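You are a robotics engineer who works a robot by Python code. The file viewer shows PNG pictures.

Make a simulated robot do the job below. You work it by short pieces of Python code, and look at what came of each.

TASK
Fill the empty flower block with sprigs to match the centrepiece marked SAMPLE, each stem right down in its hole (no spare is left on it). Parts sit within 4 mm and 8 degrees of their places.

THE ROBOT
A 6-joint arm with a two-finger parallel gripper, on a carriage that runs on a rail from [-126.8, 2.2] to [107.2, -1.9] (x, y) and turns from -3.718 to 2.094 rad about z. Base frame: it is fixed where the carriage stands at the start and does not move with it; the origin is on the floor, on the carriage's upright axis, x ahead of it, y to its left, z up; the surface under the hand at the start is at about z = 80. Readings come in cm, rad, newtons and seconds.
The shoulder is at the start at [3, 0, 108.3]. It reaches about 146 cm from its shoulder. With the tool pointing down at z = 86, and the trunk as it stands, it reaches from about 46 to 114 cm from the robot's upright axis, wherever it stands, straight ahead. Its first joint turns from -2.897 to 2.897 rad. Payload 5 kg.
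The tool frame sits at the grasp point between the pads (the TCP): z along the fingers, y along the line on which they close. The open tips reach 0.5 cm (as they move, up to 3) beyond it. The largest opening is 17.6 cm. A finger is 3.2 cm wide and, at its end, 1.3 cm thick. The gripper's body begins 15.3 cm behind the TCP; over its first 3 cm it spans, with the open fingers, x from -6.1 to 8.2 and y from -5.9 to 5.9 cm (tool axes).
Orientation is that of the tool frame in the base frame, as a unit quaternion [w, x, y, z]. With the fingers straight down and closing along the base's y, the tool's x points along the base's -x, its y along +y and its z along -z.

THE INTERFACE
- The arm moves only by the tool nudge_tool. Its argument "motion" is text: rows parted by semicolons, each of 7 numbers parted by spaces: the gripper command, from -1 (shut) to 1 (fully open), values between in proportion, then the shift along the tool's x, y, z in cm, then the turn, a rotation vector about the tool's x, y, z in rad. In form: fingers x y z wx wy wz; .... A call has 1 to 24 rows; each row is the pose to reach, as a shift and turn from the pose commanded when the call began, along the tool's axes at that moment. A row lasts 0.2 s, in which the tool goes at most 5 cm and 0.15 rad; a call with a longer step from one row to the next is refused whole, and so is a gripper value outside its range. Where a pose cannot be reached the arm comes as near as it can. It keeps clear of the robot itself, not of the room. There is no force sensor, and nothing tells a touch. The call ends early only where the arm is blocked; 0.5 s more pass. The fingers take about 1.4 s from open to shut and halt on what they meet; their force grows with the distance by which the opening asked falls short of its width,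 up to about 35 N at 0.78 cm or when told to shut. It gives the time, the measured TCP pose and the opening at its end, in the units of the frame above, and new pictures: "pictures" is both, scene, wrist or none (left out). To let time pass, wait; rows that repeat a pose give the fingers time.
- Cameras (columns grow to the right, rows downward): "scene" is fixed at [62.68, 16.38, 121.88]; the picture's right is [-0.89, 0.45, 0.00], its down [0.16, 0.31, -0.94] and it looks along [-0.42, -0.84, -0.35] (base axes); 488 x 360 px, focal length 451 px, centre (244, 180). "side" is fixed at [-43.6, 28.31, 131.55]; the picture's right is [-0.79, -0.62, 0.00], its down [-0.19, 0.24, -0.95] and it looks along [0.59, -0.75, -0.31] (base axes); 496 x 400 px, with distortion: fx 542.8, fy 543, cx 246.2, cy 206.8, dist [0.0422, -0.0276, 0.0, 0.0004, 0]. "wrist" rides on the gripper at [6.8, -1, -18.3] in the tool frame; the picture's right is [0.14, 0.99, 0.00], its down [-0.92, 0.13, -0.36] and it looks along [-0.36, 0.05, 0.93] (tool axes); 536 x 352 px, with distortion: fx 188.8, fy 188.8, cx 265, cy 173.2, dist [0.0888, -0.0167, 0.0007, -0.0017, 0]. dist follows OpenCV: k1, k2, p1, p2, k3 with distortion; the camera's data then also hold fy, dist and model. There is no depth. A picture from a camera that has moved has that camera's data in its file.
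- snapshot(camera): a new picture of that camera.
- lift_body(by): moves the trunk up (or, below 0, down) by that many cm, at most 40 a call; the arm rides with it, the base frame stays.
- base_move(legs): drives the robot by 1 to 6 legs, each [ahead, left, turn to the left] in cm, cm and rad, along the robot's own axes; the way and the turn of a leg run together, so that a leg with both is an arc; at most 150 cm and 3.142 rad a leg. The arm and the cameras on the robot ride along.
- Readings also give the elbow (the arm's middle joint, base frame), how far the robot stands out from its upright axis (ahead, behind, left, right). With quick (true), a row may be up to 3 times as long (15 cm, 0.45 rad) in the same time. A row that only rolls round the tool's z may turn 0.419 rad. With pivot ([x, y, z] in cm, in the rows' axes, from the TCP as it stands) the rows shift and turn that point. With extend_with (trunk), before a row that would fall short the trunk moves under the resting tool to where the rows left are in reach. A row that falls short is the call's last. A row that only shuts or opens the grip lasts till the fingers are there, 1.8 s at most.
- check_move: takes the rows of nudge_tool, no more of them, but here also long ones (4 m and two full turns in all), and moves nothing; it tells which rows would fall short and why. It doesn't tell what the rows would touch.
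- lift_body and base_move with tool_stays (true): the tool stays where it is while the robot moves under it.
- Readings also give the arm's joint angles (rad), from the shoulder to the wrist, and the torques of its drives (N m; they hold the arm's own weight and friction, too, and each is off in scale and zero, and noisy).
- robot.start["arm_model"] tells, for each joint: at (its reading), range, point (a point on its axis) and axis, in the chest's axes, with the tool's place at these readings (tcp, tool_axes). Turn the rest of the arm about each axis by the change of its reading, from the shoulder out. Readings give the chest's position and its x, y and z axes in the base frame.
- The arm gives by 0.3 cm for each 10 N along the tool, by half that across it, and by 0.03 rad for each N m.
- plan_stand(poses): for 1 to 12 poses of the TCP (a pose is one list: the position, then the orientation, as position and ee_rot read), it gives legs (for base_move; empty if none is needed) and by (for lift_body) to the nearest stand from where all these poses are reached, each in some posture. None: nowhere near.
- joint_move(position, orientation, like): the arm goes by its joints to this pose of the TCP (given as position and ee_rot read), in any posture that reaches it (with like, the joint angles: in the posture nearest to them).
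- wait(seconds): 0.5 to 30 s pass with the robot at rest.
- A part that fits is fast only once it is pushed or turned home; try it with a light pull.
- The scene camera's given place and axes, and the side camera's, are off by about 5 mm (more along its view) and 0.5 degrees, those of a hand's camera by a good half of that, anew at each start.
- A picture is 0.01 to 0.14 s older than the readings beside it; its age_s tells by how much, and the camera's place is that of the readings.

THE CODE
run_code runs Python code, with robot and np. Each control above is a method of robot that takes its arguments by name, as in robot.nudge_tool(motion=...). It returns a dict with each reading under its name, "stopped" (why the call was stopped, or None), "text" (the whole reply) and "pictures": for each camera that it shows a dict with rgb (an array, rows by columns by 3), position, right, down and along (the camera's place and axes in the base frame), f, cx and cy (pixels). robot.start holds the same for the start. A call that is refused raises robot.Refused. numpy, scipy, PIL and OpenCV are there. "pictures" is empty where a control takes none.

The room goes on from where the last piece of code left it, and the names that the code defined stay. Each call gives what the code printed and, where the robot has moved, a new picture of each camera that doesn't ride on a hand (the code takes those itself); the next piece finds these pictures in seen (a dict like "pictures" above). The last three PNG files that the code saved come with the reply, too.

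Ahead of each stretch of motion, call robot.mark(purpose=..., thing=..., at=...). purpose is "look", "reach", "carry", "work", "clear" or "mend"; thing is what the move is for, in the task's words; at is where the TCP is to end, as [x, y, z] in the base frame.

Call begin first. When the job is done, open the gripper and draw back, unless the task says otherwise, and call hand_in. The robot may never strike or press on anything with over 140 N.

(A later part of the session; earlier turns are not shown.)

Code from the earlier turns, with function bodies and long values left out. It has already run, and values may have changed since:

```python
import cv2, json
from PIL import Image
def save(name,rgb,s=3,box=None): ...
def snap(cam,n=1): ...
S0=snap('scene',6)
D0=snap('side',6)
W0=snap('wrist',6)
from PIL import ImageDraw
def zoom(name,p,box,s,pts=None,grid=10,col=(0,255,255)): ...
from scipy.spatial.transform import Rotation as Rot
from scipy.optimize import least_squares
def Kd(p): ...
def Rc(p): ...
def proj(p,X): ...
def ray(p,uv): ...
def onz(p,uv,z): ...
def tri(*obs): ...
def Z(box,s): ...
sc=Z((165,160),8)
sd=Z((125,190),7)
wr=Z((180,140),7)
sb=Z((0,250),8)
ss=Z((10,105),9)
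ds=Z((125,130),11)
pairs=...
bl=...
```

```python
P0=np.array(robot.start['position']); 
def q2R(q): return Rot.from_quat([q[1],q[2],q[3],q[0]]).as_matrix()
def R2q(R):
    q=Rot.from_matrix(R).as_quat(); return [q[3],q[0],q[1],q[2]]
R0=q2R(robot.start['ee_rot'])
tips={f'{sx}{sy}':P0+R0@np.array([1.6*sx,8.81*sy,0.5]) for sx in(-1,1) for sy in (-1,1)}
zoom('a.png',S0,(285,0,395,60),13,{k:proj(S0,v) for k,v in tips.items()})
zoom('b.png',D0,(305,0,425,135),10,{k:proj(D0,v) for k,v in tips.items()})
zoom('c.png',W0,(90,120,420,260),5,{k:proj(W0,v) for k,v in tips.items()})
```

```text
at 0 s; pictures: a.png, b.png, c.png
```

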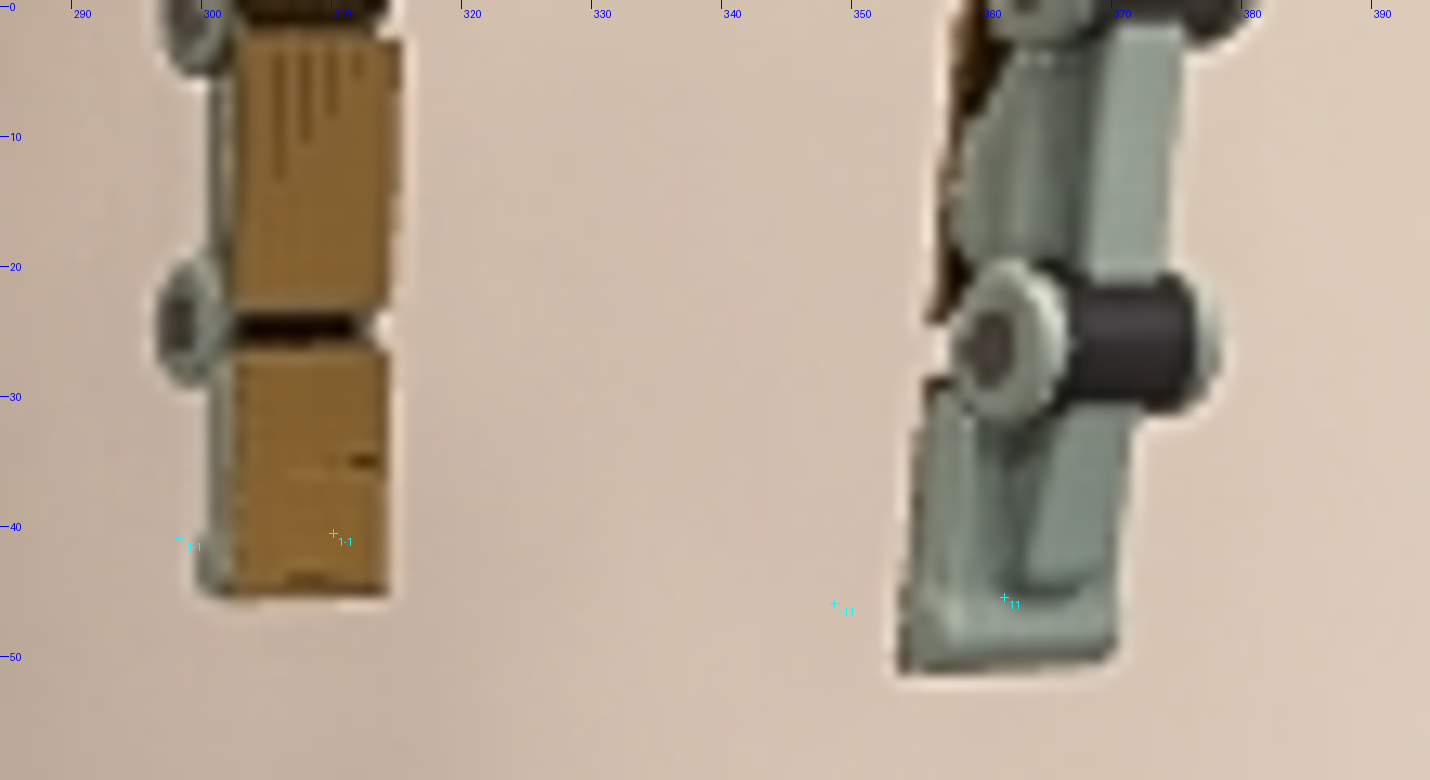

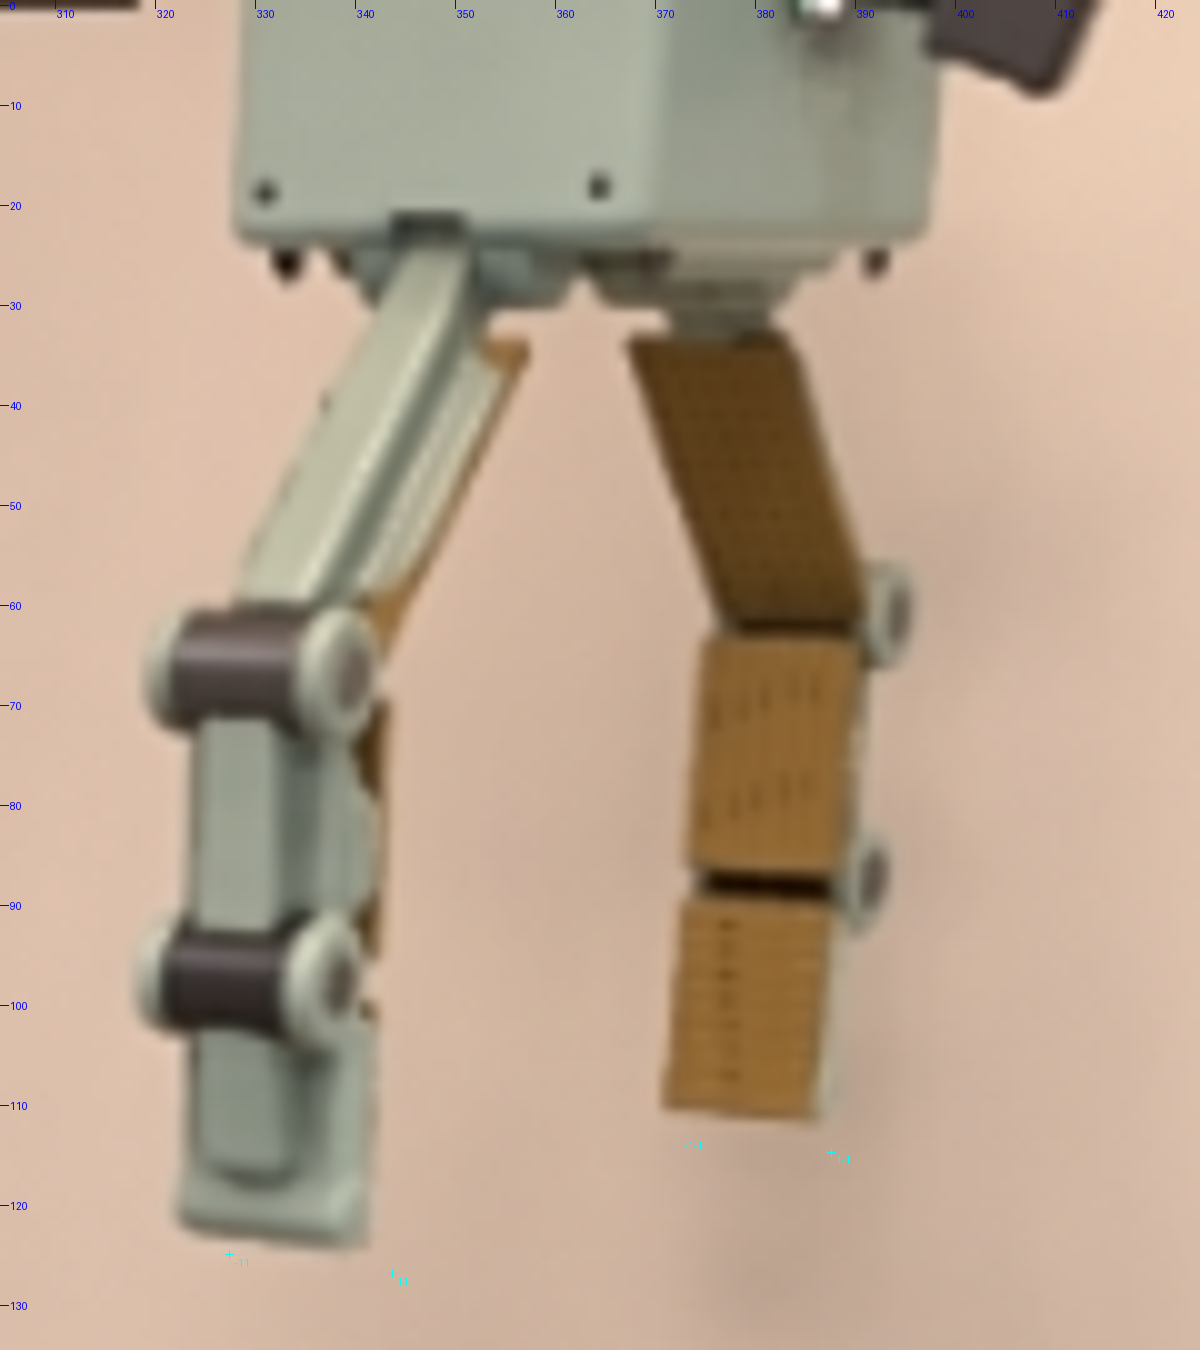

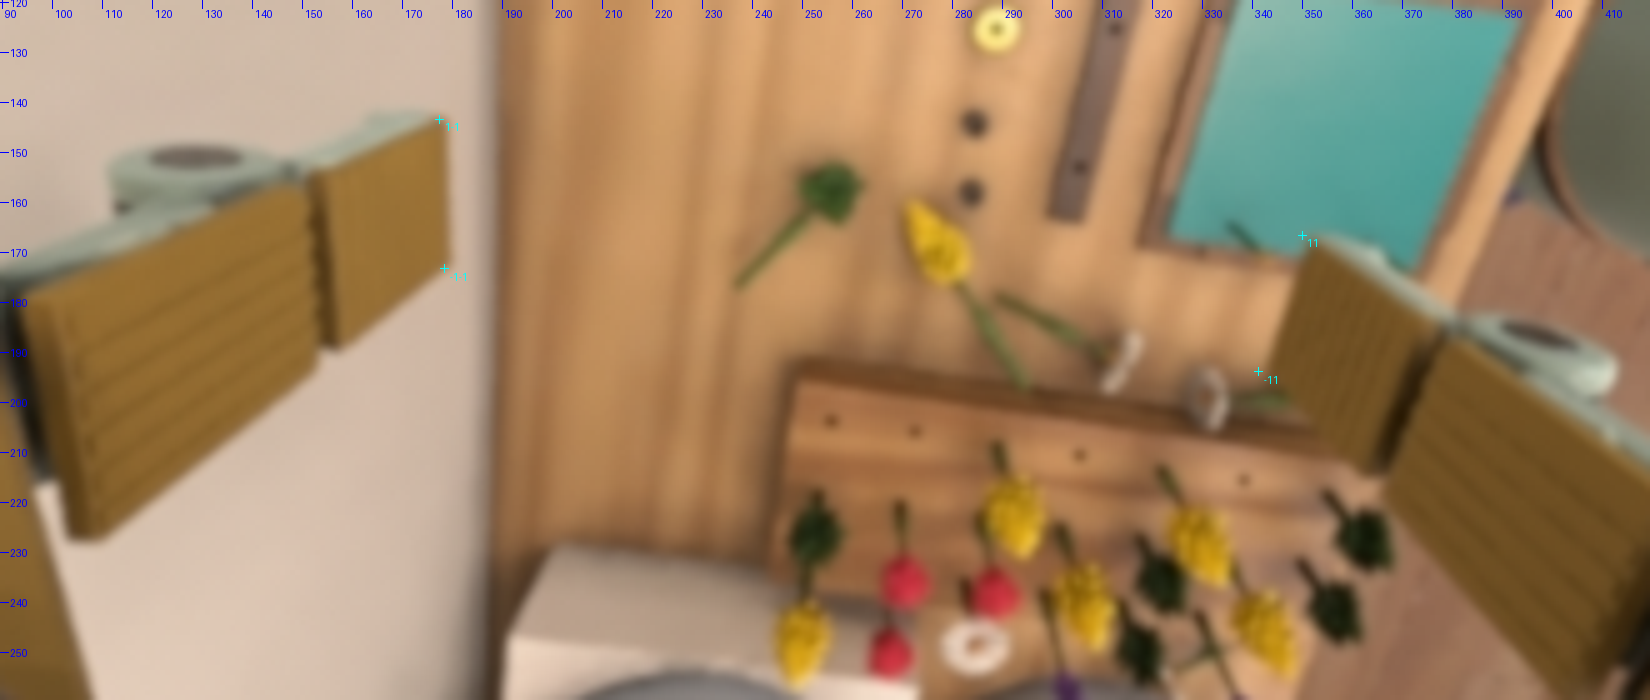

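```python
def corr(p,c):
    q=dict(p); R=Rc(p)
    q['position']=np.array(p['position'])+R.T@c[:3]
    R2=Rot.from_rotvec(c[3:6]).as_matrix()@R
    q['right'],q['down'],q['along']=R2; return q
PAR={'scene':np.zeros(6),'side':np.zeros(6),'wrist':np.zeros(6),
 'rack':np.array([31,-47,84.,0,5.1,5.15]),'block':np.array([58,-40,84.,0.,4.85,9.5]),'sample':np.array([52.5,-68,93.,0]),
 'H':np.array([10.3,12.4,7.2,5.8]),'tipz':np.array([0.5])}
PRI={'scene':(np.zeros(6),np.array([.5,.5,.8,.009,.009,.009])),'side':(np.zeros(6),np.array([.5,.5,.8,.009,.009,.009])),'wrist':(np.zeros(6),np.array([.3,.3,.45,.005,.005,.005])),'tipz':(np.array([.5]),np.array([.1]))}
def rackp(P,n,h=0):
    r=P['rack']; i=1-'ABC'.index(n[0]); j=int(n[1])-3; c,s=np.cos(r[3]),np.sin(r[3])
    a,b=i*r[4],j*r[5]; return np.array([r[0]+c*a-s*b,r[1]+s*a+c*b,r[2]+h])
def holep(P,n,h=0,w='block'):
    b=P[w]; r={'c':0,'i':P['block'][4],'o':P['block'][5]}[n[0]]; a=b[3]+np.radians(int(n[1:] or 0))
    return np.array([b[0]+r*np.cos(a),b[1]+r*np.sin(a),b[2]+h])
OBS=[]  # (picture, camname, pointfn, uv, sigma, label)
def add(p,cam,fn,uv,sig,lab): OBS.append((p,cam,fn,np.array(uv,float),sig,lab))
def addr(p,cam,n,uv,sig=.5,hi=None): add(p,cam,(lambda P:rackp(P,n,0 if hi is None else P['H'][hi])),uv,sig,f'{cam} rack {n} {hi}')
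def addb(p,cam,n,uv,sig=.4,hi=None,w='block'): add(p,cam,(lambda P:holep(P,n,0 if hi is None else P['H'][hi],w)),uv,sig,f'{cam} {w} {n} {hi}')
def addf(name,X0,*obs):
    PAR[name]=np.array(X0,float)
    for p,cam,uv,sig in obs: add(p,cam,(lambda P:P[name]),uv,sig,f'{cam} {name}')
for n,q in {'A0':(183,458),'A1':(252,540),'A2':(327,632),'A3':(415,733),'A4':(509,849),'A5':(617,976),'A6':(740,1119),'B1':(453,498),'B4':(739,792),'B5':(856,912),'B6':(991,1048),'C6':(1228,984)}.items(): addr(S0,'scene',n,sc(*q),.3 if n=='A6' else .5)
for n,q in {'C0':(912,398),'C1':(811,444),'C2':(704,495),'C3':(588,552),'C4':(463,609),'C5':(331,675),'C6':(187,741),'B0':(792,357),'B1':(688,403),'B2':(581,455),'B4':(338,561)}.items(): addr(D0,'side',n,sd(*q),.3 if n in('C0','C1','C3','C5') else .5)
for n,q in {'C0':(534,449),'C1':(652,464),'C3':(881,497),'C5':(1112,532)}.items(): addr(W0,'wrist',n,wr(*q),.3)
for k,hi in [('A0top',0),('A3top',1),('A5top',1),('C2top',0),('B3top',0),('C4top',0),('B5top',0),('A1red',2),('B2red',2)]:
    addr(S0,'scene',k[:2],pairs[k][0],.7,hi); addr(D0,'side',k[:2],pairs[k][1],.7,hi)
names=['o270','o240','o210','o180','o150','o120','o90','o60','o30','o0','o330','o300','i240','i180','i120','i60','i0','i300','c']
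for n,q in zip(names,bl): addb(S0,'scene',n,sb(*q),.3)
for n,q in zip(['o240','o210','o180','o150','o120','i240','i180','i120'],[(730,950),(814,905),(917,899),(1006,933),(1058,994),(801,994),(894,970),(965,1018)]): addb(W0,'wrist',n,wr(*q),.3)
for n,q in {'o0':(238,756),'o30':(320,831),'o60':(532,865),'o90':(810,847),'o120':(1058,785),'o150':(1201,700),'i60':(644,773),'i120':(902,735),'i180':(987,650),'i0':(487,722)}.items(): addb(S0,'scene',n,ss(*q),.5,w='sample')
for n,q in {'o60':(247,641),'o90':(345,693),'o120':(538,717),'o150':(768,711),'o180':(963,676),'o210':(1066,622),'i60':(452,621),'i120':(601,659),'i180':(815,642),'i240':(866,585),'c':(661,601)}.items(): addb(D0,'side',n,ds(*q),.5,w='sample')
for n,k,hi in [('c','Spurple',1),('o180','Sdaisy1',3),('o60','Sdaisy2',3),('o120','Sy1',0)]:
    addb(S0,'scene',n,pairs[k][0],.6,hi,'sample'); addb(D0,'side',n,pairs[k][1],.6,hi,'sample')
addf('nut1',[11,-56,80.6],(S0,'scene',pairs['nut1'][0],.4),(D0,'side',pairs['nut1'][1],.4),(W0,'wrist',wr(730,130),.4))
addf('nut2',[7,-56,80.6],(S0,'scene',pairs['nut2'][0],.4),(D0,'side',pairs['nut2'][1],.4),(W0,'wrist',wr(735,33),.4))
addf('barh',[11,-50,80.6],(S0,'scene',sc(1368,553),.4),(D0,'side',sd(1130,779),.4),(W0,'wrist',wr(880,95),.4))
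fa=Z((285,0),13);fb=Z((305,0),10);fc=Z((90,120),5)
def addtip(p,cam,sx,sy,uv,sig=.6): add(p,cam,(lambda P:P0+R0@np.array([1.6*sx,8.81*sy,P['tipz'][0]])),uv,sig,f'{cam} tip {sx} {sy}')
addtip(S0,'scene',1,-1,fa(388,597));addtip(S0,'scene',-1,-1,fa(233,600));addtip(S0,'scene',-1,1,fa(897,675))
addtip(D0,'side',-1,-1,fb(662,1108));addtip(D0,'side',1,-1,fb(812,1122));addtip(D0,'side',1,1,fb(370,1247))
addtip(W0,'wrist',1,-1,fc(447,118),1);addtip(W0,'wrist',-1,-1,fc(451,270),1);addtip(W0,'wrist',1,1,fc(1313,238),1);addtip(W0,'wrist',-1,1,fc(1266,372),1)
def solve(show=2.0):
    global PAR,COV
    keys=list(PAR); sizes=[len(PAR[k]) for k in keys]; offs=np.cumsum([0]+sizes)
    def un(x): return {k:x[offs[i]:offs[i+1]] for i,k in enumerate(keys)}
    groups={}
    for o in OBS: groups.setdefault(id(o[0]),[]).append(o)
    def res(x,lab=False):
        P=un(x); out=[];L=[]
        for g in groups.values():
            p=corr(g[0][0],P[g[0][1]])
            if 'jit' in g[0][0]: p=corr(p,P[g[0][0]['jit']])
            e=(proj(p,np.array([o[2](P) for o in g]))-np.array([o[3] for o in g]))
            out.append((e/np.array([o[4] for o in g])[:,None]).ravel()); L+=[(o[5],ee,o[4]) for o,ee in zip(g,e)]
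        for k,(m,s) in PRI.items(): out.append((P[k]-m)/s)
        return L if lab else np.concatenate(out)
    r=least_squares(res,np.concatenate([PAR[k] for k in keys]),loss='soft_l1',f_scale=2,x_scale='jac')
    PAR=un(r.x); COV=un(np.sqrt(np.diag(np.linalg.pinv(r.jac.T@r.jac))))
    print('rms',np.sqrt(np.mean(r.fun**2)))
    for l,e,s in res(r.x,True):
        if np.linalg.norm(e)/s>show: print('  ',l,e)
    for k in keys:
        if not k.startswith('_'): print(k,np.round(PAR[k],3).tolist(),np.round(COV[k],3).tolist())
solve()
```

```text
rms 0.4167956347597663
scene [-0.219, -0.524, 0.68, -0.007, 0.006, 0.001] [0.296, 0.223, 0.461, 0.002, 0.003, 0.002]
side [0.091, 0.234, -0.082, 0.003, -0.003, 0.001] [0.319, 0.238, 0.497, 0.002, 0.003, 0.002]
wrist [-0.231, -0.123, 0.03, 0.007, -0.004, 0.001] [0.093, 0.087, 0.131, 0.003, 0.003, 0.003]
rack [31.159, -48.079, 83.951, -0.02, 5.18, 5.183] [0.167, 0.137, 0.192, 0.003, 0.034, 0.026]
block [58.179, -41.62, 83.782, -0.019, 4.99, 9.769] [0.285, 0.204, 0.212, 0.003, 0.031, 0.05]
sample [52.739, -68.797, 92.78, -0.031] [0.255, 0.17, 0.173, 0.005]
H [10.42, 12.563, 7.276, 5.812] [0.067, 0.083, 0.087, 0.074]
tipz [0.499] [0.095]
nut1 [11.166, -57.062, 80.456] [0.112, 0.123, 0.209]
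nut2 [7.019, -57.61, 80.43] [0.104, 0.12, 0.209]
barh [8.642, -51.135, 80.85] [0.11, 0.131, 0.208]
at 0 s; pictures: none, as the robot has not moved
```

```python
def C(p,cam): 
    q=corr(p,PAR[cam])
    if 'jit' in p: q=corr(q,PAR[p['jit']])
    return q
PAT={'c':'P','i0':'R','i60':'Y','i120':'R','i180':'Y','i240':'R','i300':'Y','o0':'Y','o30':'G','o60':'D','o90':'G','o120':'Y','o150':'G','o180':'D','o210':'G','o240':'Y','o270':'G','o300':'D','o330':'G'}
RACK={'A0':'Y','A1':'R','A2':'D','A3':'P','A4':'G','A5':'P','B0':'G','B1':'R','B2':'R','B3':'Y','B4':'G','B5':'Y','B6':'G','C2':'Y','C4':'Y','C6':'G'}
TOP={'Y':10.4,'P':12.5,'R':8.4,'D':5.8,'G':6.4}
a=zoom(None,S0,(10,105,180,240),5,{n+t:proj(C(S0,'scene'),holep(PAR,n,TOP[t],'sample')) for n,t in PAT.items()},col=(0,0,255))
b=zoom(None,D0,(125,130,255,225),7,{n+t:proj(C(D0,'side'),holep(PAR,n,TOP[t],'sample')) for n,t in PAT.items()},col=(0,0,255))
im=Image.new('RGB',(a.width+b.width,a.height));im.paste(a,(0,0));im.paste(b,(a.width,0));im.save('a.png')
def rect(p,O,ex,ey,xr,yr,s=60,grid=1,lab=None):
    xs=np.arange(xr[0],xr[1],1/s); ys=np.arange(yr[1],yr[0],-1/s)
    X,Y=np.meshgrid(xs,ys); Pts=np.array(O)+X[...,None]*np.array(ex)+Y[...,None]*np.array(ey)
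    uv=proj(p,Pts.reshape(-1,3)).reshape(X.shape+(2,)).astype(np.float32)
    im=Image.fromarray(cv2.remap(p['rgb'],uv[...,0],uv[...,1],cv2.INTER_CUBIC)); d=ImageDraw.Draw(im)
    if grid:
      for x in np.arange(np.ceil(xr[0]/grid)*grid,xr[1],grid):
        for y in np.arange(np.ceil(yr[0]/grid)*grid,yr[1],grid):
            u=(x-xr[0])*s;v=(yr[1]-y)*s; c=(255,0,255) if (abs(x)<1e-6 or abs(y)<1e-6) else (0,255,255)
            d.line([u-2,v,u+2,v],fill=c);d.line([u,v-2,u,v+2],fill=c)
        d.text(((x-xr[0])*s+2,0),f'{x:g}',fill=(0,0,255))
      for y in np.arange(np.ceil(yr[0]/grid)*grid,yr[1],grid): d.text((0,(yr[1]-y)*s-5),f'{y:g}',fill=(0,0,255))
    if lab: d.text((20,14),lab,fill=(255,0,0))
    return im
def vrect(p,O,xr=(-2.6,2.6),yr=(-1,13.5),s=60,lab=None,grid=1):
    v=np.array(O)-p['position']; ex=np.cross(v,[0,0,1.]); ex/=np.linalg.norm(ex)
    return rect(p,O,ex,[0,0,1.],xr,yr,s,grid,lab)
def hcat(ims,name=None):
    im=Image.new('RGB',(sum(i.width+4 for i in ims),max(i.height for i in ims)));x=0
    for i in ims: im.paste(i,(x,0));x+=i.width+4
    if name: im.save(name)
    return im
def vcat(ims,name=None):
    im=Image.new('RGB',(max(i.width for i in ims),sum(i.height+4 for i in ims)));y=0
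    for i in ims: im.paste(i,(0,y));y+=i.height+4
    if name: im.save(name)
    return im
Sc=C(S0,'scene');Dc=C(D0,'side')
hcat([vrect(Sc,rackp(PAR,n),lab=n) for n in ['A5','B5','B6','A1','A2']],'b.png')
hcat([vrect(Dc,rackp(PAR,n),lab=n) for n in ['C4','B4','B2']]+[vrect(Sc,holep(PAR,n,0,'sample'),lab=n) for n in ['o60','o90']],'c.png')
```

```text
at 0 s; pictures: a.png, b.png, c.png
```

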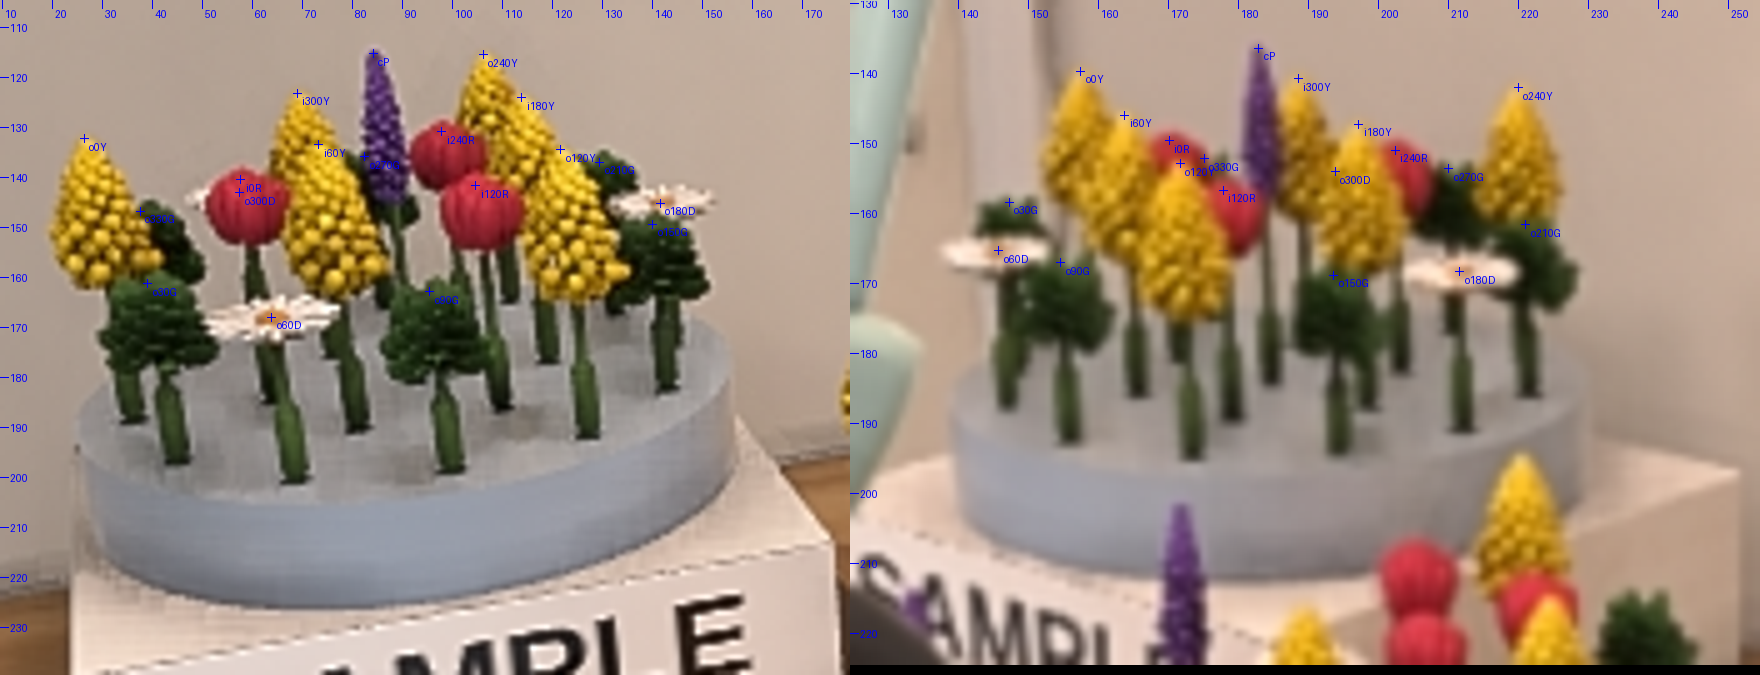

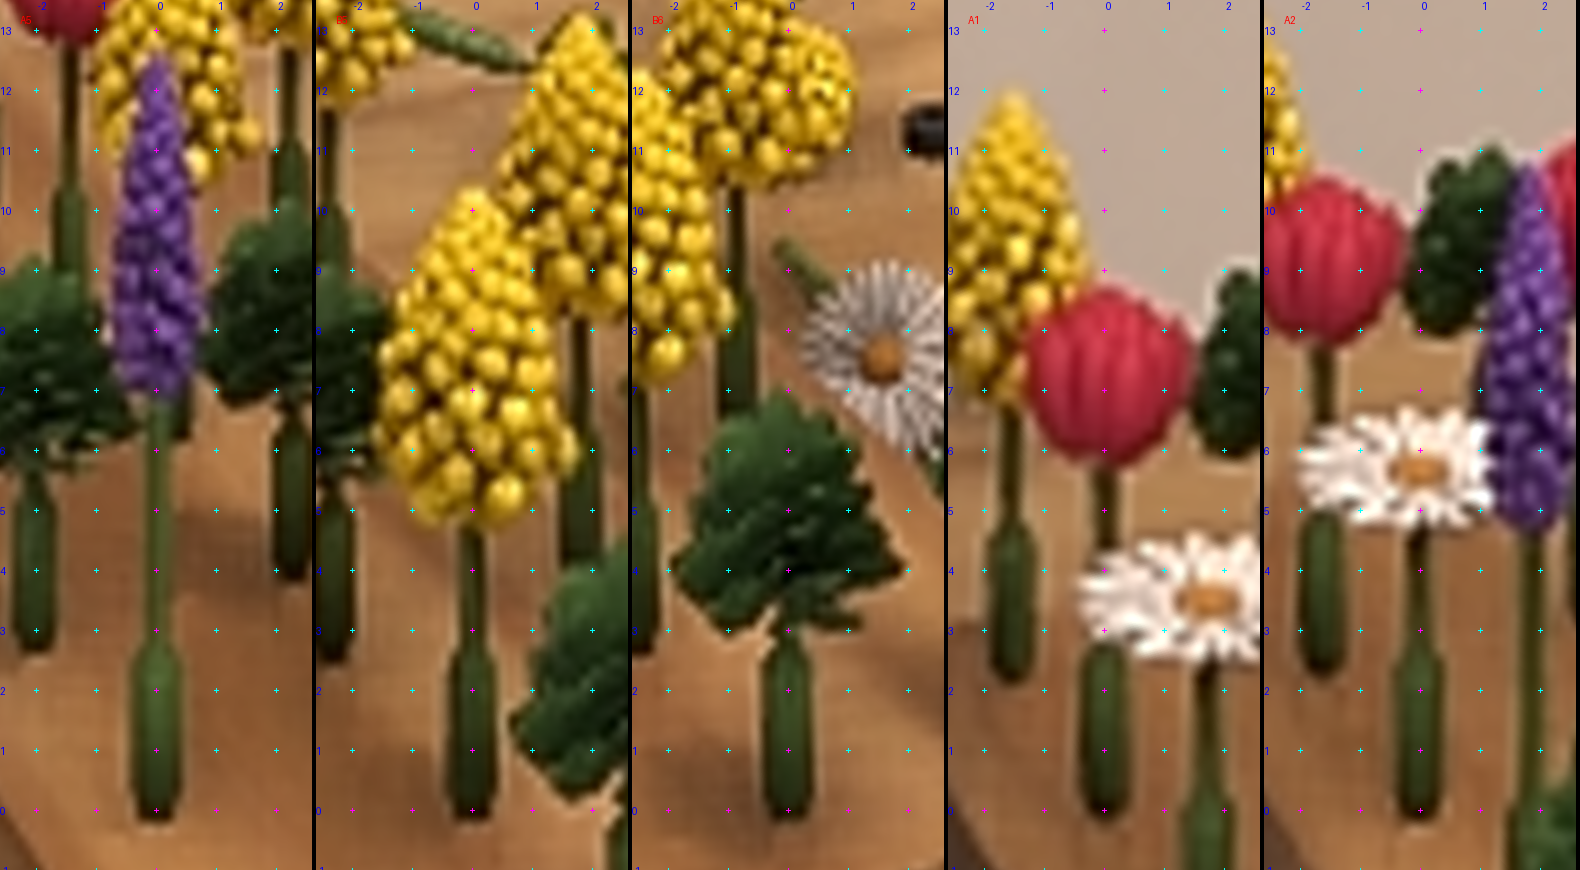

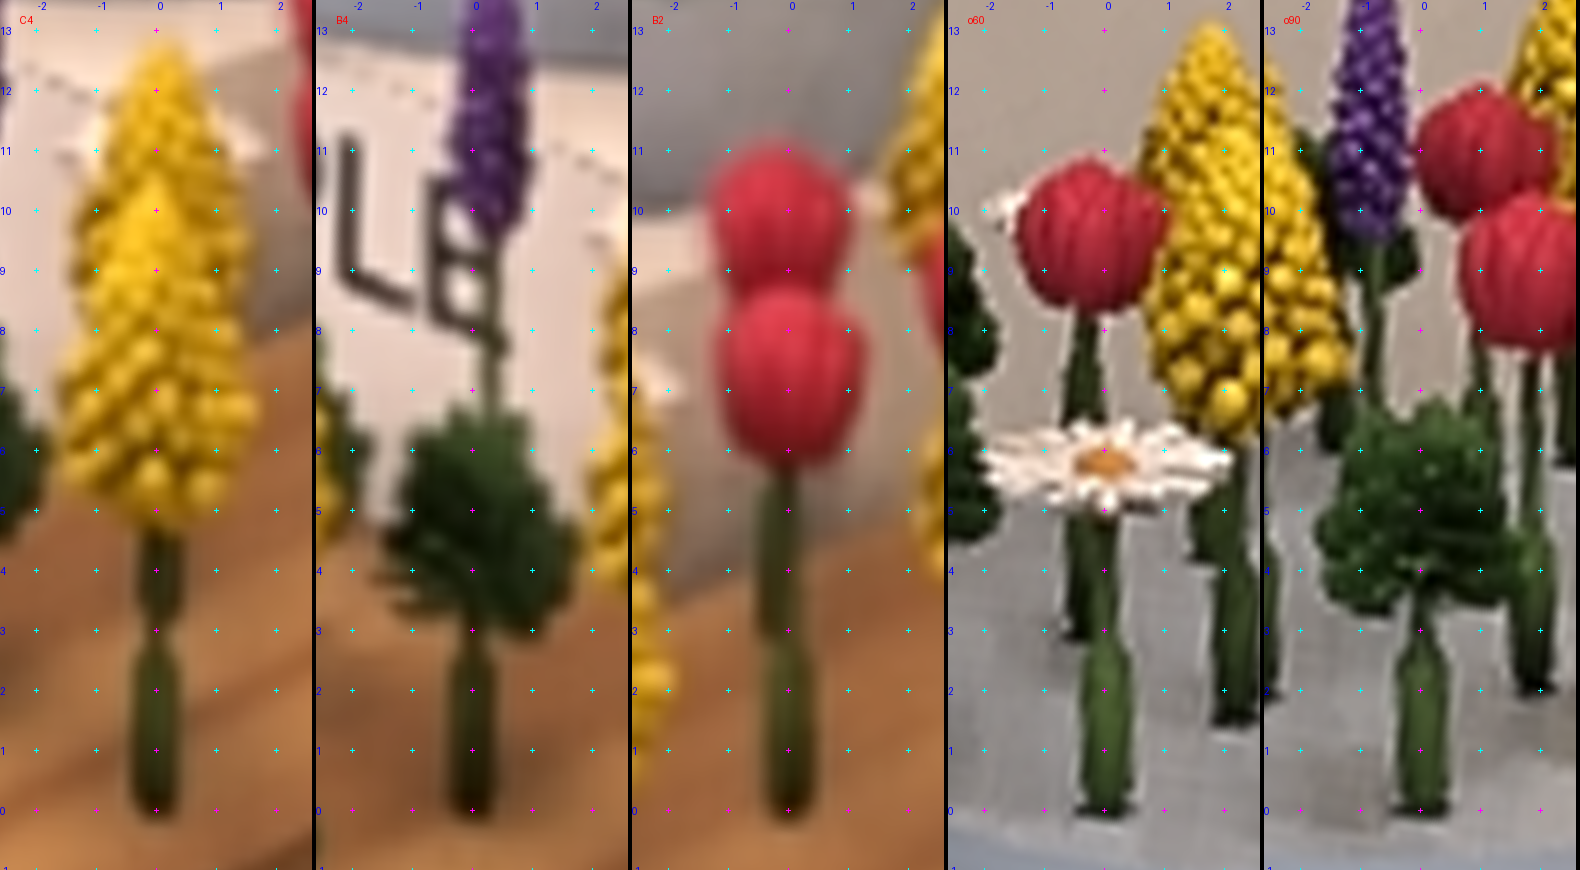

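```python
Wc=C(W0,'wrist')
L={'G tip':[(Dc,sd(1231,396)),(Wc,wr(402,263))],'G head':[(Dc,sd(1302,560)),(Wc,wr(535,127))],
'Y tip':[(Dc,sd(778,558)),(Wc,wr(806,403))],'Y top':[(Dc,sd(1220,616)),(Wc,wr(642,143))],
'D1 tip':[(Dc,sd(947,666)),(Wc,wr(765,272)),(Sc,sc(997,589))],'D1 c':[(Dc,sd(702,686)),(Sc,sc(1095,688))],
'D2 tip':[(Dc,sd(292,924)),(Sc,sc(1418,1100))],'D2 c':[(Dc,sd(506,753)),(Wc,wr(1060,417))]}
for k,o in L.items(): print(k,*tri(*o))
print('D3 tip',onz(Sc,sc(672,1404),80.2),'D3 c',onz(Sc,sc(276,1190),81.9),onz(Wc,wr(1010,805),81.9))
print('rack corners',onz(Sc,sc(1398,1016),83.95),onz(Sc,sc(686,1232),83.95),onz(Dc,sd(1010,397),83.95))
print('corner bottom',*tri((Sc,sc(1392,1188)),(Dc,sd(186,934))))
print('ped corner',*tri((Sc,ss(1495,975)),(Wc,wr(655,820))), *tri((Dc,sd(888,55)),(Wc,wr(85,750))))
print('table edge',onz(Sc,(200,359),80),onz(Sc,(480,283),80),onz(Wc,(188,100),80),onz(Wc,(188,250),80))
# finger knuckles
for lab,a,b in [('k1 near',fa(990,345),None)]: pass
def onplane(p,uv,O,n):
    v=ray(p,uv); return p['position']+v*np.dot(np.array(O)-p['position'],n)/np.dot(v,n)
for lab,q in {'pad1 top':(685,900),'pad2 bot':(688,865),'pad2 top':(703,640)}.items(): print(lab,R0.T@(onplane(Dc,fb(*q),P0+[0,-8.81,0],[0,1,0])-P0))
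for lab,q in {'knuckle1 c':(338,983),'k1 top':(330,915),'k1 bot':(322,1050),'knuckle2 c':(350,675),'k2 top':(343,605),'k2 bot':(335,745)}.items(): print(lab,R0.T@(onplane(Dc,fb(*q),P0+[-2.1,0,0],[1,0,0])-P0))
for lab,q in {'knuckle1 c':(988,348),'k1 left':(953,345),'k1 right':(1066,340)}.items(): print('s',lab,R0.T@(onplane(Sc,fa(*q),P0+[2.1,0,0],[1,0,0])-P0))
hcat([rect(Wc,[0,0,80.8],[1,0,0],[0,1,0],(0,45),(-72,-25),20,5),rect(Dc,[0,0,80.8],[1,0,0],[0,1,0],(0,35),(-72,-25),20,5)],'a.png')
```

```text
G tip [ 17.61 -70.02  83.98] [[-0.2, -0.1], [-0.0, -0.1]]
G head [ 11.86 -65.31  81.46] [[-0.0, -0.0], [-0.0, -0.0]]
Y tip [ 22.06 -52.07  83.4 ] [[-0.0, -0.0], [-0.0, -0.0]]
Y top [ 11.97 -60.78  81.23] [[-0.2, -0.1], [-0.0, -0.1]]
D1 tip [ 17.53 -54.44  80.3 ] [[-0.2, -0.0], [-0.3, 0.1], [0.5, 0.1]]
D1 c [ 20.13 -46.27  82.06] [[0.0, -0.0], [0.0, 0.0]]
D2 tip [ 21.93 -31.82  80.34] [[0.0, -0.0], [0.0, 0.0]]
D2 c [ 22.07 -40.25  81.73] [[0.3, 0.2], [0.1, 0.2]]
D3 tip [ 39.07 -30.51  80.2 ] D3 c [ 43.85 -37.09  81.9 ] [ 43.72 -37.24  81.9 ]
rack corners [ 24.09 -30.06  83.95] [ 38.97 -30.2   83.95] [ 23.21 -65.5   83.95]
corner bottom [ 23.96 -29.97  80.15] [[-0.0, -0.0], [-0.0, 0.0]]
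ped corner [ 40.67 -56.11  88.77] [[0.5, 0.3], [-0.2, 0.3]] [ 39.95 -80.76  88.67] [[0.2, 0.2], [0.0, 0.3]]
table edge [ 46.75 -29.35  80.  ] [ -1.58 -25.14  80.  ] [ -0.76 -84.78  80.  ] [ 49.87 -84.97  80.  ]
pad1 top [-1.36 -8.81 -3.63]
pad2 bot [-1.35 -8.81 -4.3 ]
pad2 top [-1.4  -8.81 -8.56]
knuckle1 c [ 2.1  11.36 -4.21]
k1 top [ 2.1  11.76 -5.34]
k1 bot [ 2.1  11.78 -3.16]
knuckle2 c [ 2.1  11.55 -9.13]
k2 top [  2.1   11.91 -10.24]
k2 bot [ 2.1  11.91 -8.06]
s knuckle1 c [-2.1  10.8  -3.99]
s k1 left [-2.1  10.04 -4.02]
s k1 right [-2.1  12.41 -4.13]
at 0 s; pictures: a.png
```

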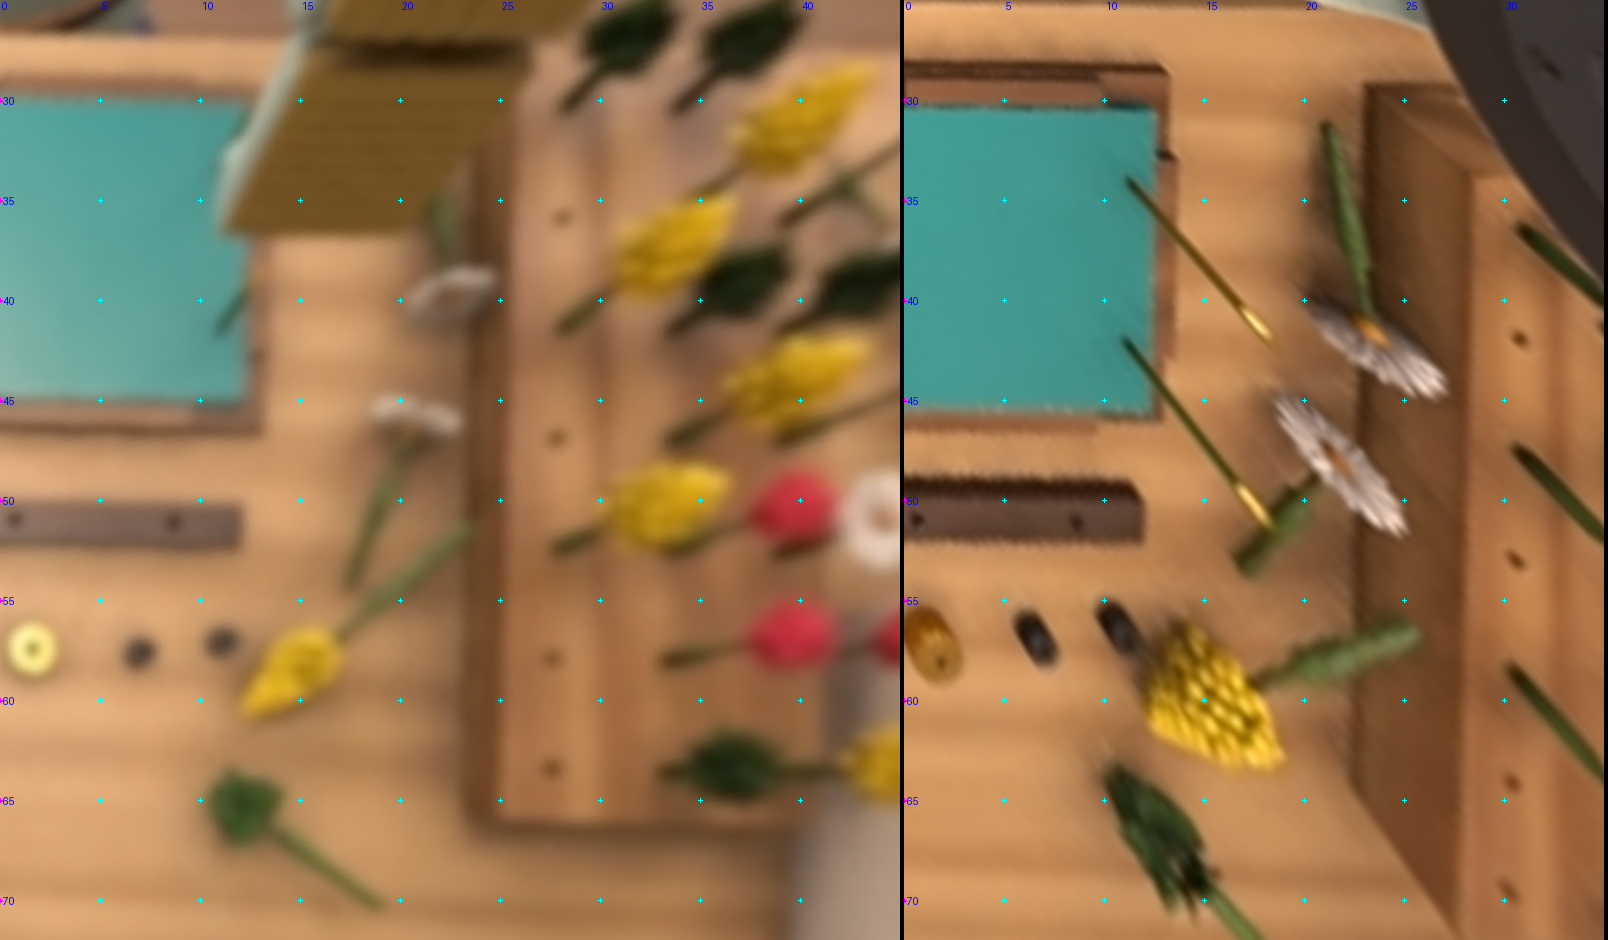

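```python
AM=robot.start['arm_model']; JI=[0,1,3,4,5,6]
AX=np.array(AM['axis'])[JI];PT=np.array(AM['point'])[JI];Q0=np.array(AM['at'])[JI];QR=np.array(AM['range'])[JI]
AX=AX/np.linalg.norm(AX,axis=1)[:,None]
T0p=np.array(AM['tcp']);T0R=np.array(AM['tool_axes']).T
CH=np.array([0,0,108.3])
def fk(q,ch=None,pts=False):
    ch=CH if ch is None else ch
    R=np.eye(3);t=np.zeros(3);J=[];A=[]
    for a,p,d in zip(AX,PT,np.array(q)-Q0):
        J.append(R@p+t+ch);A.append(R@a)
        Ri=Rot.from_rotvec(a*d).as_matrix(); t=t+R@(p-Ri@p); R=R@Ri
    if pts: return R@T0p+t+ch,R@T0R,np.array(J),np.array(A)
    return R@T0p+t+ch,R@T0R
def ik(p,R,q,ch=None,it=60):
    q=np.array(q,float)
    for i in range(it):
        P,Rr,J,A=fk(q,ch,True)
        e=np.r_[(p-P)/30,Rot.from_matrix(R@Rr.T).as_rotvec()]
        if np.linalg.norm(e)<1e-5: break
        Jm=np.vstack([np.cross(A,P-J).T/30,A.T])
        dq=Jm.T@np.linalg.solve(Jm@Jm.T+1e-4*np.eye(6),e); m=np.abs(dq).max()
        q+=dq*min(1,.4/m)
    return q,np.linalg.norm(e)
def inlim(q): return float(np.min(np.minimum(q-QR[:,0],QR[:,1]-q)))
def iks(p,R,ch=None):
    ch_=CH if ch is None else ch
    w=p-33.3*R[:,2]-ch_-[3,0,0]; h=-np.arctan2(w[1],w[0]); out=[]
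    for q5 in(0,1.5,-1.5,2.8):
      for q6 in (1,-1):
        for q7 in (0,2.5):
            q,e=ik(p,R,[h,.5,2.1,q5,q6,q7],ch)
            q=(q+np.pi)%(2*np.pi)-np.pi
            if e<1e-3 and q[2]>0 and abs(q[0]-h)<1 and not any(np.abs(q-o).max()<.02 for o in out): out.append(q)
    return out
def unit(v): v=np.array(v,float); return v/np.linalg.norm(v)
def Rdown(hx,tilt=0):
    # tool x (camera side) at heading hx; tilt>0: tool z leans toward that heading's opposite, body toward the camera side
    h=np.radians(hx);x=np.array([np.cos(h),np.sin(h),0]);z=np.array([0,0,-1.]);y=np.cross(z,x)
    return np.array([x,y,z]).T@Rot.from_rotvec([0,-np.radians(tilt),0]).as_matrix()
def Rside(hd,th):  # fingers point along heading hd, th below level, camera underneath
    return Rdown(hd+180,90-th)
print(Rside(-60,22))
def Rlying(tip,head,th):
    u=unit(np.array(tip)-np.array(head)); y=unit(np.cross([0,0,-1.],u)); n=np.cross(u,y)
    t=np.radians(th); z=n*np.cos(t)+u*np.sin(t); return np.array([np.cross(y,z),y,z]).T
LY={'D3':([39.07,-30.51,80.25],[43.8,-37.15,81.9]),'D1':([17.53,-54.44,80.3],[20.13,-46.27,82.06]),'Y':([22.06,-52.07,83.4],[11.97,-60.78,81.23]),'G':([17.61,-70.02,83.98],[11.86,-65.31,81.46])}
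for cx in (0,-12,-20):
    ch=np.array([cx,0,108.3]); print('carriage',cx)
    for k,(t,h) in LY.items():
        R=Rlying(t,h,22); p=np.array(t)+unit(np.array(h)-t)*5-1.8*R[:,2]
        print(' ',k,[(q.round(2).tolist(),round(inlim(q),2)) for q in iks(p,R,ch)])
    for n in ['o60','o90','o120','o180']:
      for hd in (-45,-60,-75):
        R=Rside(hd,22);p=holep(PAR,n,2.2)-1.8*R[:,2]
        print(' ',n,hd,[(q.round(2).tolist(),round(inlim(q),2)) for q in iks(p,R,ch)])
    for n,p in [('C6',rackp(PAR,'C6',6.3)),('o330',holep(PAR,'o330',6.3))]:
        print(' ',n,[(q.round(2).tolist(),round(inlim(q),2)) for q in iks(p,Rdown(135),ch)])
```

```text
[[-0.19  0.87  0.46]
 [ 0.32  0.5  -0.8 ]
 [-0.93  0.   -0.37]]
carriage 0
  D3 [([0.75, 0.6, 2.25, 0.08, 0.48, 0.13], 0.32), ([0.75, 0.6, 2.25, -3.06, -0.48, -3.01], -0.2)]
  D1 [([1.18, 0.53, 2.48, -1.69, 0.12, -0.76], 0.08), ([1.18, 0.53, 2.48, 1.45, -0.12, 2.38], 0.08)]
  Y [([1.55, 0.71, 2.06, 0.57, 0.83, 0.39], 0.51), ([1.55, 0.71, 2.06, -2.57, -0.83, -2.75], 0.26)]
  G [([1.7, 0.69, 2.37, 2.05, 0.67, 0.11], 0.19), ([1.7, 0.69, 2.37, -1.09, -0.67, -3.04], -0.03)]
  o60 -45 [([0.27, 0.93, 2.66, -2.67, 1.58, -2.93], -0.09), ([0.27, 0.93, 2.66, 0.48, -1.58, 0.21], -0.09)]
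  o60 -60 [([0.11, 0.89, 2.54, -2.28, 1.37, -2.9], 0.03), ([0.11, 0.89, 2.54, 0.86, -1.37, 0.24], 0.03)]
  o60 -75 [([0.04, 0.88, 2.38, -1.91, 1.22, -3.02], -0.02), ([0.03, 0.88, 2.38, 1.23, -1.22, 0.12], 0.19)]
  o90 -45 [([0.27, 0.99, 2.76, -2.66, 1.72, -2.85], -0.2), ([0.27, 0.99, 2.76, 0.48, -1.72, 0.29], -0.2)]
  o90 -60 [([0.09, 0.92, 2.64, -2.28, 1.45, -2.8], -0.08), ([0.09, 0.92, 2.64, 0.87, -1.45, 0.35], -0.08)]
  o90 -75 [([0.01, 0.88, 2.48, -1.92, 1.26, -2.91], 0.08), ([0.01, 0.88, 2.48, 1.22, -1.26, 0.23], 0.08)]
  o120 -45 [([0.35, 1.07, 2.85, 0.43, -1.9, 0.32], -0.29), ([0.35, 1.07, 2.85, -2.72, 1.9, -2.82], -0.29)]
  o120 -60 [([0.14, 0.97, 2.74, -2.32, 1.57, -2.7], -0.17), ([0.14, 0.97, 2.74, 0.82, -1.57, 0.44], -0.18)]
  o120 -75 [([0.04, 0.91, 2.58, -1.98, 1.31, -2.8], -0.02), ([0.04, 0.91, 2.58, 1.16, -1.31, 0.34], -0.02)]
  o180 -45 [([0.69, 1.07, 2.86, 0.1, -1.97, 0.07], -0.29), ([0.69, 1.07, 2.86, -3.04, 1.97, -3.07], -0.29)]
  o180 -60 [([0.43, 1.01, 2.79, -2.56, 1.74, -2.77], -0.23), ([0.43, 1.01, 2.79, 0.58, -1.74, 0.37], -0.23)]
  o180 -75 [([0.26, 0.93, 2.66, -2.2, 1.44, -2.75], -0.1), ([0.26, 0.93, 2.66, 0.94, -1.44, 0.39], -0.1)]
  C6 [([0.95, 0.33, 2.59, -0.0, 0.22, -0.16], -0.03), ([0.95, 0.33, 2.59, 3.14, -0.22, 2.98], -0.28)]
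  o330 [([0.63, 0.68, 1.74, -0.0, 0.72, 0.15], 0.83), ([0.63, 0.68, 1.74, 3.14, -0.72, -2.99], -0.28)]
carriage -12
  D3 [([0.63, 0.67, 2.04, 0.1, 0.61, 0.23], 0.52), ([0.63, 0.67, 2.04, -3.04, -0.61, -2.91], -0.18)]
  D1 [([0.97, 0.56, 2.36, -0.95, 0.18, -1.3], 0.2), ([0.97, 0.56, 2.36, 2.2, -0.18, 1.84], 0.2)]
  Y [([1.37, 0.72, 2.02, 0.67, 0.81, 0.49], 0.54), ([1.37, 0.72, 2.02, -2.47, -0.81, -2.66], 0.35)]
  G [([1.47, 0.69, 2.38, 2.29, 0.66, 0.09], 0.19), ([1.47, 0.69, 2.38, -0.85, -0.66, -3.06], -0.05)]
  o60 -45 [([0.21, 0.88, 2.41, -2.59, 1.31, -3.06], -0.05), ([0.2, 0.88, 2.41, 0.55, -1.31, 0.09], 0.15)]
  o60 -60 [([0.09, 0.88, 2.29, -2.19, 1.2, -3.12], -0.12), ([0.09, 0.88, 2.29, 0.95, -1.2, 0.02], 0.28)]
  o60 -75 [([0.03, 0.9, 2.12, -1.81, 1.15, 3.01], -0.01), ([0.03, 0.9, 2.12, 1.33, -1.15, -0.13], 0.44)]
  o90 -45 [([0.2, 0.89, 2.52, -2.59, 1.41, -2.99], 0.01), ([0.2, 0.89, 2.52, 0.55, -1.41, 0.15], 0.05)]
  o90 -60 [([0.07, 0.88, 2.39, -2.2, 1.26, -3.03], -0.03), ([0.07, 0.88, 2.39, 0.94, -1.26, 0.11], 0.17)]
  o90 -75 [([0.01, 0.88, 2.23, -1.83, 1.18, 3.11], -0.11), ([0.01, 0.88, 2.23, 1.31, -1.18, -0.03], 0.34)]
  o120 -45 [([0.25, 0.91, 2.61, -2.65, 1.52, -2.95], -0.05), ([0.25, 0.91, 2.61, 0.49, -1.52, 0.19], -0.05)]
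  o120 -60 [([0.11, 0.89, 2.49, -2.26, 1.33, -2.94], 0.06), ([0.11, 0.89, 2.49, 0.88, -1.33, 0.2], 0.07)]
  o120 -75 [([0.03, 0.88, 2.33, -1.89, 1.21, -3.07], -0.07), ([0.03, 0.88, 2.33, 1.25, -1.21, 0.07], 0.23)]
  o180 -45 [([0.49, 0.93, 2.65, 0.27, -1.6, 0.12], -0.08), ([0.49, 0.93, 2.65, -2.87, 1.6, -3.02], -0.08)]
  o180 -60 [([0.31, 0.9, 2.56, -2.46, 1.43, -2.93], 0.01), ([0.31, 0.9, 2.56, 0.68, -1.43, 0.21], 0.01)]
  o180 -75 [([0.2, 0.88, 2.42, -2.08, 1.26, -2.99], 0.01), ([0.2, 0.88, 2.42, 1.06, -1.26, 0.15], 0.15)]
  C6 [([0.74, 0.39, 2.43, -0.0, 0.32, 0.04], 0.13), ([0.74, 0.39, 2.43, 3.14, -0.32, -3.1], -0.28)]
  o330 [([0.55, 0.8, 1.47, -0.0, 0.87, 0.23], 1.1), ([0.55, 0.8, 1.47, 3.14, -0.87, -2.91], -0.28)]
carriage -20
  D3 [([0.57, 0.72, 1.88, 0.11, 0.71, 0.3], 0.68), ([0.57, 0.72, 1.88, -3.04, -0.71, -2.84], -0.17)]
  D1 [([0.86, 0.59, 2.26, -0.68, 0.25, -1.46], 0.31), ([0.86, 0.59, 2.26, 2.47, -0.25, 1.68], 0.31)]
  Y [([1.26, 0.73, 1.98, 0.72, 0.81, 0.56], 0.59), ([1.26, 0.73, 1.98, -2.42, -0.81, -2.58], 0.42)]
  G [([1.32, 0.69, 2.35, 2.43, 0.63, 0.1], 0.22), ([1.32, 0.69, 2.35, -0.72, -0.63, -3.04], -0.04)]
  o60 -45 [([0.18, 0.88, 2.25, -2.53, 1.18, 3.13], -0.13), ([0.18, 0.88, 2.25, 0.61, -1.18, -0.01], 0.32)]
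  o60 -60 [([0.08, 0.9, 2.11, -2.13, 1.12, 3.02], -0.02), ([0.08, 0.9, 2.11, 1.02, -1.12, -0.12], 0.45)]
  o60 -75 [([0.03, 0.94, 1.94, -1.74, 1.13, 2.85], 0.15), ([0.03, 0.94, 1.94, 1.4, -1.13, -0.29], 0.63)]
  o90 -45 [([0.17, 0.88, 2.35, -2.54, 1.26, -3.09], -0.09), ([0.17, 0.88, 2.35, 0.6, -1.26, 0.05], 0.21)]
  o90 -60 [([0.06, 0.88, 2.22, -2.14, 1.17, 3.11], -0.11), ([0.06, 0.88, 2.22, 1.0, -1.17, -0.03], 0.34)]
  o90 -75 [([0.01, 0.91, 2.05, -1.76, 1.15, 2.95], 0.05), ([0.01, 0.91, 2.05, 1.38, -1.15, -0.19], 0.52)]
  o120 -45 [([0.21, 0.88, 2.45, -2.6, 1.35, -3.04], -0.03), ([0.21, 0.88, 2.45, 0.54, -1.35, 0.11], 0.11)]
  o120 -60 [([0.09, 0.88, 2.33, -2.2, 1.22, -3.09], -0.09), ([0.09, 0.88, 2.33, 0.94, -1.22, 0.05], 0.24)]
  o120 -75 [([0.03, 0.89, 2.16, -1.82, 1.16, 3.05], -0.05), ([0.03, 0.89, 2.16, 1.32, -1.16, -0.09], 0.41)]
  o180 -45 [([0.41, 0.89, 2.5, 0.35, -1.41, 0.09], 0.07), ([0.41, 0.89, 2.5, -2.79, 1.41, -3.05], -0.05)]
  o180 -60 [([0.26, 0.88, 2.4, -2.39, 1.29, -3.04], -0.04), ([0.26, 0.88, 2.4, 0.75, -1.29, 0.1], 0.17)]
  o180 -75 [([0.17, 0.88, 2.25, -2.0, 1.18, 3.13], -0.13), ([0.17, 0.88, 2.25, 1.14, -1.18, -0.01], 0.31)]
  C6 [([0.64, 0.44, 2.3, -0.0, 0.4, 0.14], 0.26), ([0.64, 0.44, 2.3, 3.14, -0.4, -3.0], -0.28)]
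  o330 [([0.51, 0.9, 1.24, -0.0, 1.0, 0.28], 1.01), ([0.51, 0.9, 1.24, 3.14, -1.0, -2.87], -0.28)]
at 0 s; pictures: none, as the robot has not moved
```

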